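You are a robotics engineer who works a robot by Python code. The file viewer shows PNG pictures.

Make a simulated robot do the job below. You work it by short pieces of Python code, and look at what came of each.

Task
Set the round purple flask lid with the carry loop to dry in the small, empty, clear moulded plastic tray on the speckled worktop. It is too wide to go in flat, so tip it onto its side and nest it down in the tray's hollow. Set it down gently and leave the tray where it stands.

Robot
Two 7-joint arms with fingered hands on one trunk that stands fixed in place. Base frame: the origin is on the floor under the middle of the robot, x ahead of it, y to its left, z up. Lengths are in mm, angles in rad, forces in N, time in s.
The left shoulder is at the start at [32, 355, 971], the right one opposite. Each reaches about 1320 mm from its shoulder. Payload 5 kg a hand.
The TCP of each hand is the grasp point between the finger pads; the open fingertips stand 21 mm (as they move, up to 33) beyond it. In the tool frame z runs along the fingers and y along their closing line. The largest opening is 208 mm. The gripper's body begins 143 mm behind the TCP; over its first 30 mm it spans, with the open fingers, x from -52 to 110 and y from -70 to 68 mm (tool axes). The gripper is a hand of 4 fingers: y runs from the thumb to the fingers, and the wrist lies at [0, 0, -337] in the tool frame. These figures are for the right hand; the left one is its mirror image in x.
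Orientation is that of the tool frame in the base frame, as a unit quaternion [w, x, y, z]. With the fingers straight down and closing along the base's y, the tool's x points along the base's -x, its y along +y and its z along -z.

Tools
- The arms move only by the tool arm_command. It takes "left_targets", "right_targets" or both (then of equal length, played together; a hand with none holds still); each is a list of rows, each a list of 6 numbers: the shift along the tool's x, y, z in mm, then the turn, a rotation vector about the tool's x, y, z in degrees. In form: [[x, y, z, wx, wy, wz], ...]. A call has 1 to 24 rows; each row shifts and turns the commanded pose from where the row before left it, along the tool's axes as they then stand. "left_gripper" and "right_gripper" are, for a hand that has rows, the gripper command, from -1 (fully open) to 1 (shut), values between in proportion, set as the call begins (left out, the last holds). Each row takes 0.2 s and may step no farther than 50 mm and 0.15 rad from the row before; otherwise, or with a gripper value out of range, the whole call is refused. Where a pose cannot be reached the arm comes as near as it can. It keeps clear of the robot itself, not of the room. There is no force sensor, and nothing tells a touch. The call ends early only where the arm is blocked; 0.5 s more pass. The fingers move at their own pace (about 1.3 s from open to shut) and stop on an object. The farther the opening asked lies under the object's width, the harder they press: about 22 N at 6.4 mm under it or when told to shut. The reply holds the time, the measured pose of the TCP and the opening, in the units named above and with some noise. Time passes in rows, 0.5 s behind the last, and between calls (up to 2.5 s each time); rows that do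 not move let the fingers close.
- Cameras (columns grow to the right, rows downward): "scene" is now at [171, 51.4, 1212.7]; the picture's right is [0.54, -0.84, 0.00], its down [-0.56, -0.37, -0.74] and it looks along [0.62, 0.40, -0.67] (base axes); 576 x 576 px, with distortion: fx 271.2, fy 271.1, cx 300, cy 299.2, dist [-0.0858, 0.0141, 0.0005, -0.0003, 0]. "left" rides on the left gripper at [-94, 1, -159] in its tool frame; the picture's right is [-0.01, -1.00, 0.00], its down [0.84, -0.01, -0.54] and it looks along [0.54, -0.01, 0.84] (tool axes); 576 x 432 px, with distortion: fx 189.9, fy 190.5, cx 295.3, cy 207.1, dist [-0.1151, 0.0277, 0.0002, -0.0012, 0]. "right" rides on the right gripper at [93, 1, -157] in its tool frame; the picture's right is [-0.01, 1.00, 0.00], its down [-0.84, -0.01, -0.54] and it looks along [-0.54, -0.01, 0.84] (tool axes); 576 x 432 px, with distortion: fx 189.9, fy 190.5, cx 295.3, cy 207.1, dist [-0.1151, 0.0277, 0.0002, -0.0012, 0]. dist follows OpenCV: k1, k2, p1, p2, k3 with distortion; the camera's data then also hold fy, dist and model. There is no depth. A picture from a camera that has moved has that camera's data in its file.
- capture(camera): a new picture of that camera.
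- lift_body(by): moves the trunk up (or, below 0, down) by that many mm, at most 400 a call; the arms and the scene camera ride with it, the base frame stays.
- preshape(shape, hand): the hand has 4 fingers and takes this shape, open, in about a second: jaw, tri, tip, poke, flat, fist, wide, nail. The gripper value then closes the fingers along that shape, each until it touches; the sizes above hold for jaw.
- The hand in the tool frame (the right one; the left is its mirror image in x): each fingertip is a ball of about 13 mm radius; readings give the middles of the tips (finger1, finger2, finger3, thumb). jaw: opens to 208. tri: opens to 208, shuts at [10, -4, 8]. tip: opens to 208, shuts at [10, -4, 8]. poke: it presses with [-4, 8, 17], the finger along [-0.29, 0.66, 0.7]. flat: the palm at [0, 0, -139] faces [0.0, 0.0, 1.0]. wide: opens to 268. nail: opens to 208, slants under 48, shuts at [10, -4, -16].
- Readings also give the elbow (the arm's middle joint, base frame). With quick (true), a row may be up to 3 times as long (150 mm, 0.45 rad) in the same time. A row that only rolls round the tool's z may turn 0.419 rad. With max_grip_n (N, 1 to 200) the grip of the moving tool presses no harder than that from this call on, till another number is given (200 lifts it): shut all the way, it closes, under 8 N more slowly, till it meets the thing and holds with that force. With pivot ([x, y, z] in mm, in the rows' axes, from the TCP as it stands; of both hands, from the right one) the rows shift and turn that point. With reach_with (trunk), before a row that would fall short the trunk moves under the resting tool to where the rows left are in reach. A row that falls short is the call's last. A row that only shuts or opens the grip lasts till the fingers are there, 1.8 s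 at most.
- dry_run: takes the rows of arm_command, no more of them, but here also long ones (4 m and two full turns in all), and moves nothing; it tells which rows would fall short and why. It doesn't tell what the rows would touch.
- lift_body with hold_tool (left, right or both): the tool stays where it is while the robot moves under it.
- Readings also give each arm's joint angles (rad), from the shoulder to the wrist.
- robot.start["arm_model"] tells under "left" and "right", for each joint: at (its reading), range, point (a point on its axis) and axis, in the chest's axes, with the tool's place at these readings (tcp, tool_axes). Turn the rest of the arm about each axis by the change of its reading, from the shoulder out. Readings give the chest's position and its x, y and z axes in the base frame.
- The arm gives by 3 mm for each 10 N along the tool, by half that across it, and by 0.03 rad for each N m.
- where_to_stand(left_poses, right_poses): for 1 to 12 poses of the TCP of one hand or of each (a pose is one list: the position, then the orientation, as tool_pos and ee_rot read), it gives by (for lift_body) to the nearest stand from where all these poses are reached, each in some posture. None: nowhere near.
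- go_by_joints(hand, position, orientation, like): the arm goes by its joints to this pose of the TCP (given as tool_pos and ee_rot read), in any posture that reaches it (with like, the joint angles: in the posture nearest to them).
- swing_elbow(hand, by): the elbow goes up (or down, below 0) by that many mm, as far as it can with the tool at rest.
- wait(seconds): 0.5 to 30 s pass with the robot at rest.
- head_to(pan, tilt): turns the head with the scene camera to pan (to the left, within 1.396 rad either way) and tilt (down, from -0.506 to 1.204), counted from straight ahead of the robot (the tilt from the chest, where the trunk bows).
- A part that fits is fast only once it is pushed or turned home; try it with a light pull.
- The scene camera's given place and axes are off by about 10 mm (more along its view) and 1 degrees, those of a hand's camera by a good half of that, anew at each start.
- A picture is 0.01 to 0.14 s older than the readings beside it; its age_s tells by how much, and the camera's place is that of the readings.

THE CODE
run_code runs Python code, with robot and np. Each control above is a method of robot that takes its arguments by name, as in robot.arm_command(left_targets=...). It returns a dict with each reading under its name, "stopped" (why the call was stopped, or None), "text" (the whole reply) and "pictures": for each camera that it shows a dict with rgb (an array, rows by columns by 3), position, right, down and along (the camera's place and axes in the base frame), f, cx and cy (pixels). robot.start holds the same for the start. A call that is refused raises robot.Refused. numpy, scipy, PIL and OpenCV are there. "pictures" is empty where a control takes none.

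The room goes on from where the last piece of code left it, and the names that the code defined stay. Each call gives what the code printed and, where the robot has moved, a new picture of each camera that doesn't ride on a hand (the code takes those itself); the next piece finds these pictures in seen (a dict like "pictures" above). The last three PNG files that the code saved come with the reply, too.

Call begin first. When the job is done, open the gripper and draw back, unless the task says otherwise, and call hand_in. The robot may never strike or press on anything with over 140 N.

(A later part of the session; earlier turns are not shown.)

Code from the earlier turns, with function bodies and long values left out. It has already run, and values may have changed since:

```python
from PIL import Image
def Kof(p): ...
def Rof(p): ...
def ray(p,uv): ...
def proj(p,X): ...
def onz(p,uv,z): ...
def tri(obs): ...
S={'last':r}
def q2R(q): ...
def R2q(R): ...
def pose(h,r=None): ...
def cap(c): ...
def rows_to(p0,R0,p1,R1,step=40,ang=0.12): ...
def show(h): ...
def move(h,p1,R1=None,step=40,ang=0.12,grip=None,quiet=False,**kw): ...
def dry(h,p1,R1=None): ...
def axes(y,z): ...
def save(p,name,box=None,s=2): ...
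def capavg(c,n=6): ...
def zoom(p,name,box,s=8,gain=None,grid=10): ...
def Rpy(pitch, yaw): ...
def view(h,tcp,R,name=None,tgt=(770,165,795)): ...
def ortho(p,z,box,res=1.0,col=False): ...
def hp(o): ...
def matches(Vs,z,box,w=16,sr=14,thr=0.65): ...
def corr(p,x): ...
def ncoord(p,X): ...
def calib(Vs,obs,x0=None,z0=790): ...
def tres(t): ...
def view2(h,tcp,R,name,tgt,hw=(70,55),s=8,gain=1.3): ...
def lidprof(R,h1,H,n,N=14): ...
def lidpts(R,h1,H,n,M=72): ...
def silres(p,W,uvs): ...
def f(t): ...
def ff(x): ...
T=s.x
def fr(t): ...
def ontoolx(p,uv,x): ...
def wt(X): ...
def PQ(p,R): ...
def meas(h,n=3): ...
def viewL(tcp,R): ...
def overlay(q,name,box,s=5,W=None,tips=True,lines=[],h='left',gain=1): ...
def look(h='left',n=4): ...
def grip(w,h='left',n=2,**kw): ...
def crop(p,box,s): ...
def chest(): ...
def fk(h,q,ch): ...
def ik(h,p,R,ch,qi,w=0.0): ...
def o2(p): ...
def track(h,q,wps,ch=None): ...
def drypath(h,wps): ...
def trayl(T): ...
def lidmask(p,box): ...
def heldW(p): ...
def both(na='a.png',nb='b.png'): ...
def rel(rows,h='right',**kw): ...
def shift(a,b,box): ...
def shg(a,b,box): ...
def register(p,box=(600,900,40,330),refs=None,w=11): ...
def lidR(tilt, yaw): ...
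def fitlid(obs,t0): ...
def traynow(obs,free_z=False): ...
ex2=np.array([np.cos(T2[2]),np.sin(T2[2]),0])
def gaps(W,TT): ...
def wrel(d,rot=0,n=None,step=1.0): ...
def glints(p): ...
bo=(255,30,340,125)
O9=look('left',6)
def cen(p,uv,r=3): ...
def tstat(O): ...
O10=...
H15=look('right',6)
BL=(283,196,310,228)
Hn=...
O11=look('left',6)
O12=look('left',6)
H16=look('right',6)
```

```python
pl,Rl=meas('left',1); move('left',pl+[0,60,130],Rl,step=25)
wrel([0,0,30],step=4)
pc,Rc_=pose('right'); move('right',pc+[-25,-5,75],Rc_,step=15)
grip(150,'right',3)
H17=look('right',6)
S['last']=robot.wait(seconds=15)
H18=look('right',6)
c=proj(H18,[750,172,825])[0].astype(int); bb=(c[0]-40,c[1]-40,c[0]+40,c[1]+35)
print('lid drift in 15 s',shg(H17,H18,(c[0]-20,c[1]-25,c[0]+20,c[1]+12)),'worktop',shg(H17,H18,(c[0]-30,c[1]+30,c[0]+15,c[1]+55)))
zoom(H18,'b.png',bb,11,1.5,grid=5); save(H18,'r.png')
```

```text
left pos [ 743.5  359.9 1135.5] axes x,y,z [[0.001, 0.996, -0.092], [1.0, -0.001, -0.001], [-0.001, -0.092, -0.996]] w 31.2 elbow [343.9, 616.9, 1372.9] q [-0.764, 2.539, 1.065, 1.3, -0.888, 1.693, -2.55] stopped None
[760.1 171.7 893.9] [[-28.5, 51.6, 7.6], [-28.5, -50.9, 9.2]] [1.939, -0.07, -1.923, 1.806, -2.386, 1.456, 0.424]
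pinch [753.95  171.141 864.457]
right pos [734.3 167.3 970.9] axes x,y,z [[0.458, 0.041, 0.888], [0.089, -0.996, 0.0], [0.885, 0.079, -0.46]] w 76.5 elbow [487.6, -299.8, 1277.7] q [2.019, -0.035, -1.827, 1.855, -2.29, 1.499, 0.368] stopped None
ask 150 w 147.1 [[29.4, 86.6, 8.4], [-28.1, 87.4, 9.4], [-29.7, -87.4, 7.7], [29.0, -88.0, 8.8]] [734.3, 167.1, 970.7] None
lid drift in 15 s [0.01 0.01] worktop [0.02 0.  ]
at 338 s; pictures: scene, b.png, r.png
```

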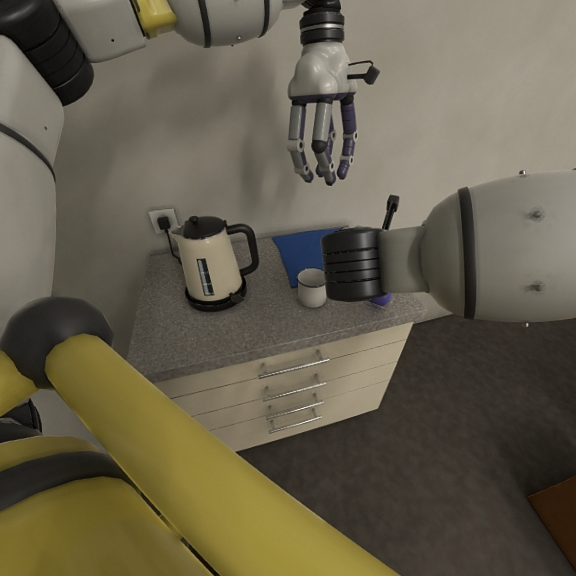

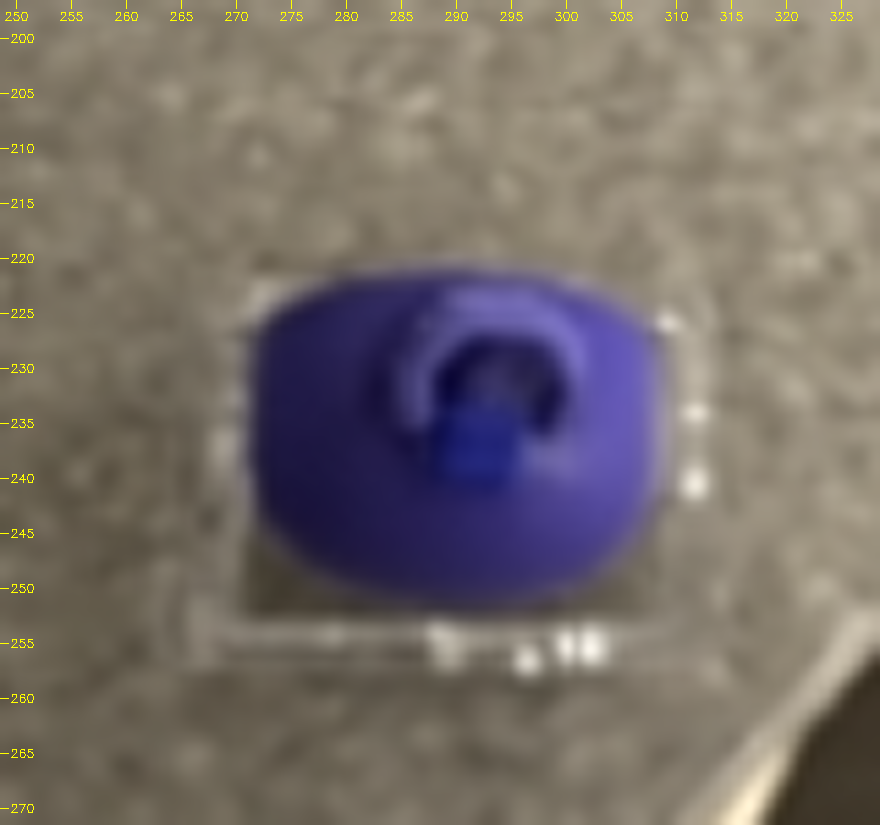

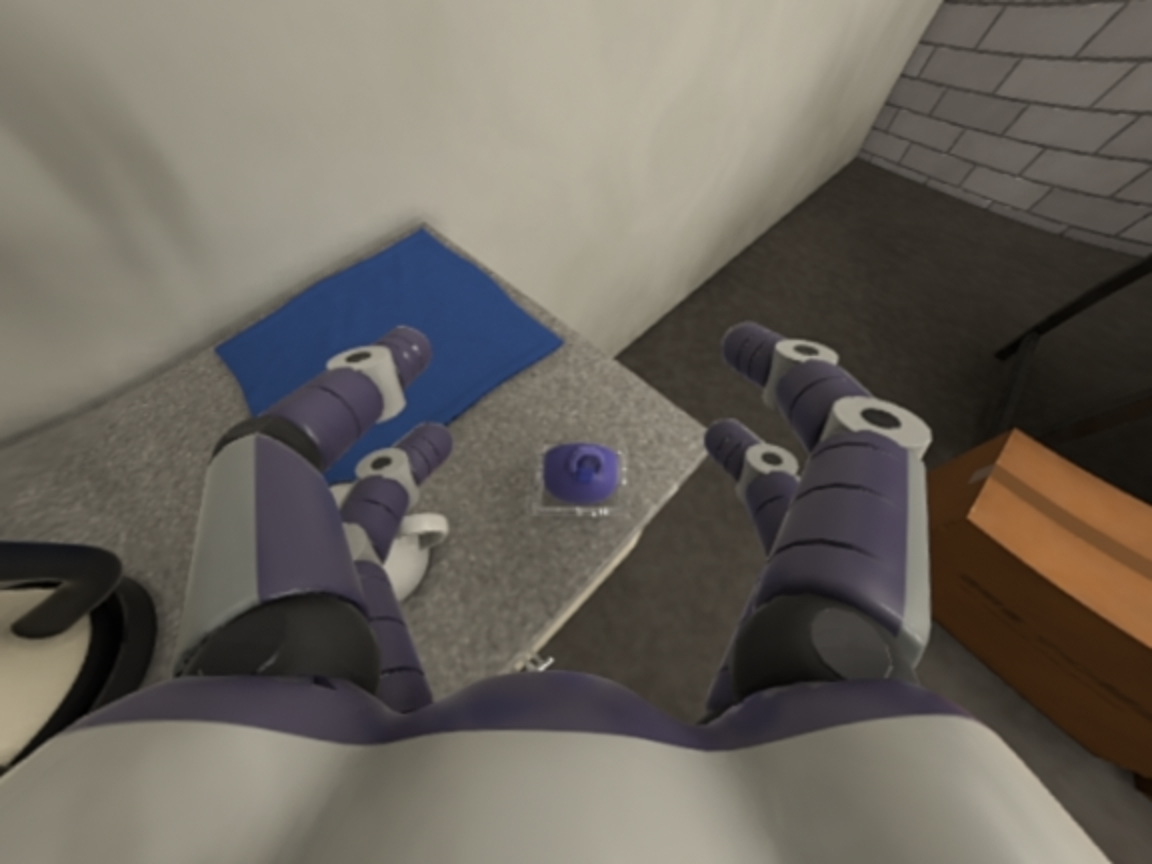

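```python
w2=[([700,60,1020],Rpy(-20,180)),([720,30,1020],Rpy(10,100)),([750,90,960],Rpy(55,90))]
drypath('right',w2)
for p_,R_ in w2: move('right',p_,R_,quiet=True)
H19=look('right',6); show('right')
c=proj(H19,[750,172,825])[0].astype(int); bb=(c[0]-45,c[1]-40,c[0]+45,c[1]+45)
zoom(H19,'a.png',bb,10,1.5,grid=5)
Image.open('a.png').rotate(180).save('b.png')
move('right',[700,-100,1070],Rpy(35,80),grip=-1.0)
move('left',[660,470,1230],Rpy(0,-80),grip=-1.0)
S['last']=robot.wait(seconds=2)
sc=cap('scene'); zoom(sc,'c.png',(160,190,440,370),4,grid=0)
```

```text
11 every row is in reach
right fingertips at the last pose, as now bent (base frame): [[663.0, 79.0, 930.0], [663.0, 114.0, 977.0], [838.0, 113.0, 978.0], [838.0, 80.0, 930.0]]
right pos [748.333  89.133 959.967] axes x,y,z [[-0.0, -0.57, -0.822], [-1.0, -0.003, 0.002], [-0.003, 0.822, -0.57]] w 149.5 elbow [486.9, -568.9, 1052.8] q [1.518, 0.497, -1.319, 1.557, -1.103, 0.967, 0.93] stopped None
right pos [ 700.7 -101.1 1071.5] axes x,y,z [[-0.144, -0.803, -0.578], [-0.984, 0.179, -0.004], [0.106, 0.568, -0.816]] w 207.9 elbow [414.1, -660.0, 1186.5] q [1.862, 0.71, -1.388, 1.702, -1.105, 1.311, 1.239] stopped None
left pos [ 662.4  471.  1230.7] axes x,y,z [[-0.176, 0.984, -0.009], [0.984, 0.176, 0.005], [0.006, -0.008, -1.0]] w 206.7 elbow [262.9, 661.2, 1399.5] q [-0.562, 2.431, 1.005, 1.328, -0.915, 1.883, -2.45] stopped None
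at 352 s; pictures: scene, a.png, b.png, c.png
```

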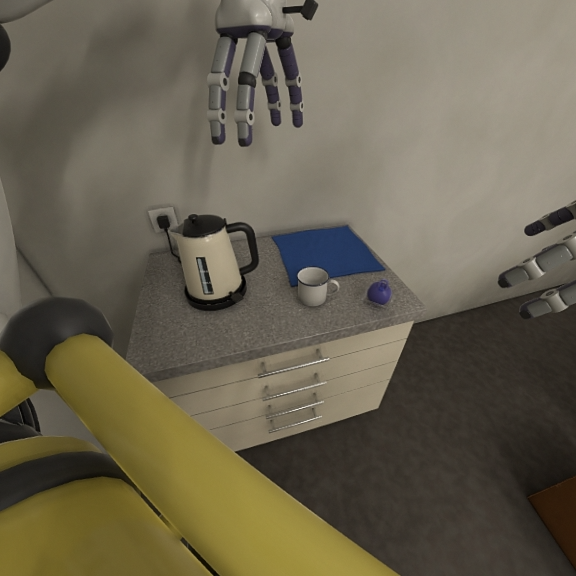

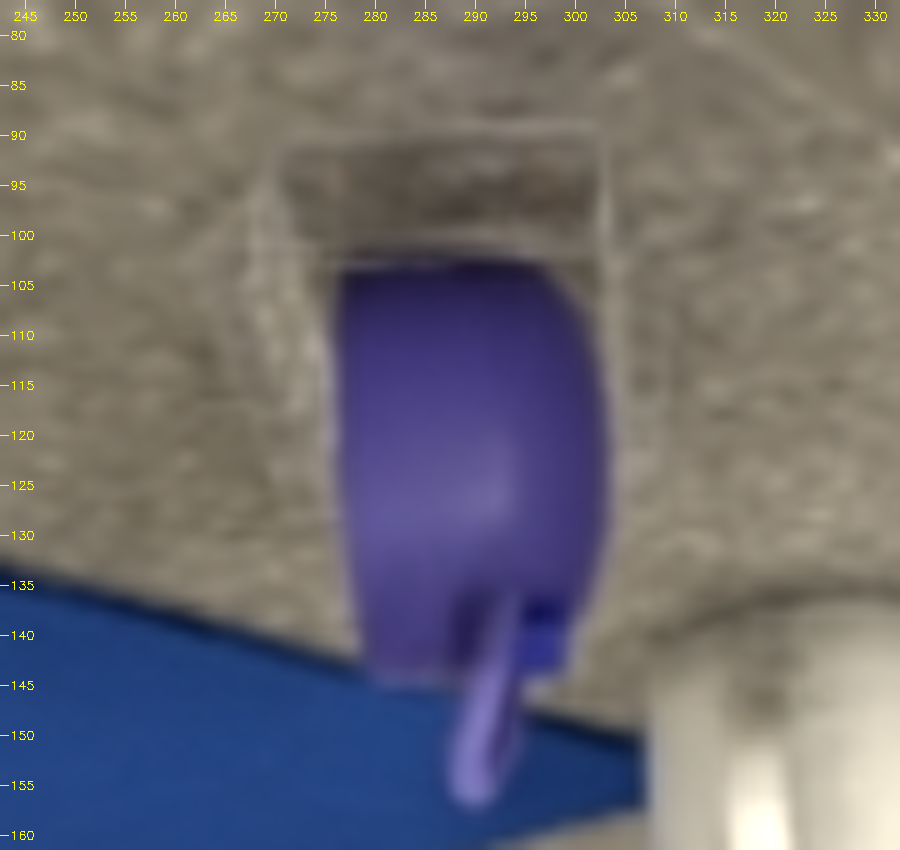

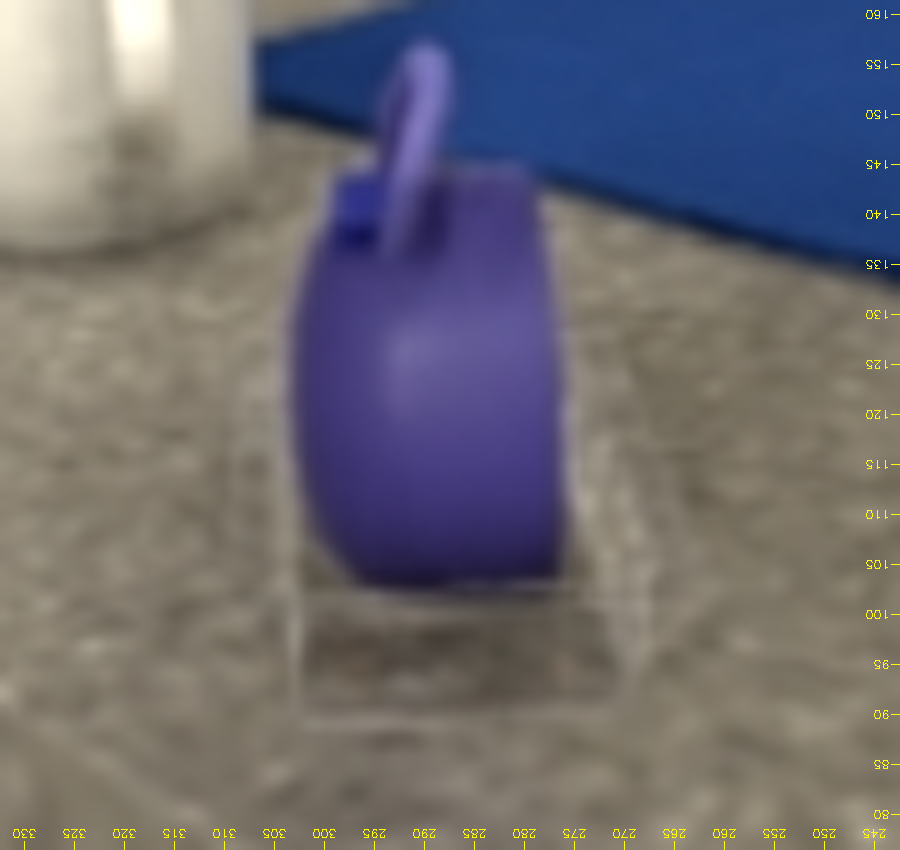

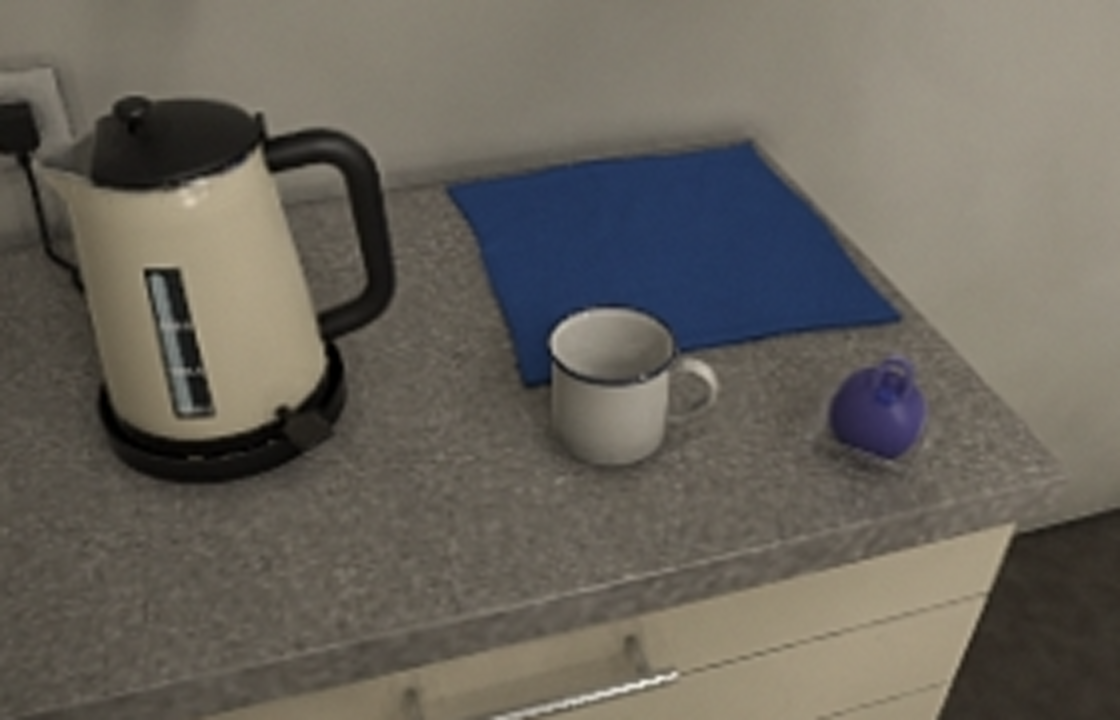

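```python
O12r=register(O12); H16r=register(H16); H19r=register(H19)
sO=[(282.2,57),(282.8,72),(284,87),(285,97),(288,53.3),(297,53.3),(303,57),(306.8,65),(308,76),(306.8,86),(303.5,93),(298,97.5),(290,98.7)]
sH=[(283,199.3),(272,201.5),(265,206),(262,213),(261,224),(262.5,233),(269,241),(279,245),(289,246.5),(300,245),(309,240.5),(314,233),(315.7,221),(315,211),(310,205)]
s9=[(276.2,108),(276,120),(277.2,132),(279,142),(283,145),(303.5,121),(302.5,132),(301.5,110),(298,104.5)]
tF,W=fitlid([(O12r,sO),(H16r,sH),(H19r,s9)],[749,171,833,0.03,0.05])
T4=traynow([(H16r,{'In':[(264,248.5),(312,249)],'Fn':[(270,254.8),(318,255.5)],'Fp':[(248.7,248)],'Fm':[(325.5,248)],'Bp':[(262,236),(260.7,246)],'Bm':[(316,236),(316,246)]}),(O12r,{'Ip':[(285,103.3),(305,103)],'In':[(309,95)],'Fn':[(313.5,90),(313,55)],'Fm':[(300,46.7)]})])
print('tray shift',T4[:2]-T[:2],np.degrees(T4[2]-T[2]),'floor',T[4],'rim',T[3])
```

```text
reg 221 [ 0.253  1.306 -0.282  0.284  0.088  0.016] 0.37
reg 154 [ 0.141 -1.566  0.989 -0.153  0.005  0.049] 0.39
reg 275 [-0.426  0.144  0.289 -0.072 -0.02   0.09 ] 0.28
centre(h17) [748.019 171.76  833.804] tilt 0.798193800670024 yaw 3.3395626481475076 lowest 802.0146651013699 res [-0.1  0.  -0.2 -0.3 -0.   0.4  0.4  0.1  0.  -0.4 -0.8 -0.3 -0.1  0.1  0.1 -0.3  0.1 -0.   0.2  0.2 -0.2  0.1  0.   0.1 -0.4 -0.2 -0.3 -0.2 -0.2
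  0.2  0.1  0.   0.1 -0.1 -0.7 -0.   0. ]
tray [750.593 172.65 ] 2.7732186452452603 [-0.  -0.9  0.4 -0.1  0.6 -0.3 -0.   0.2  0.3 -0.1 -0.9 -0.3 -0.2  0.6  0.1 -0.1]
tray shift [-3.496  0.972] 0.018329318021132482 floor 800.9927838562638 rim 821.4513781355749
at 352 s; pictures: none, as the robot has not moved
```

Request:
hand_in()

```text
Handed in.
```

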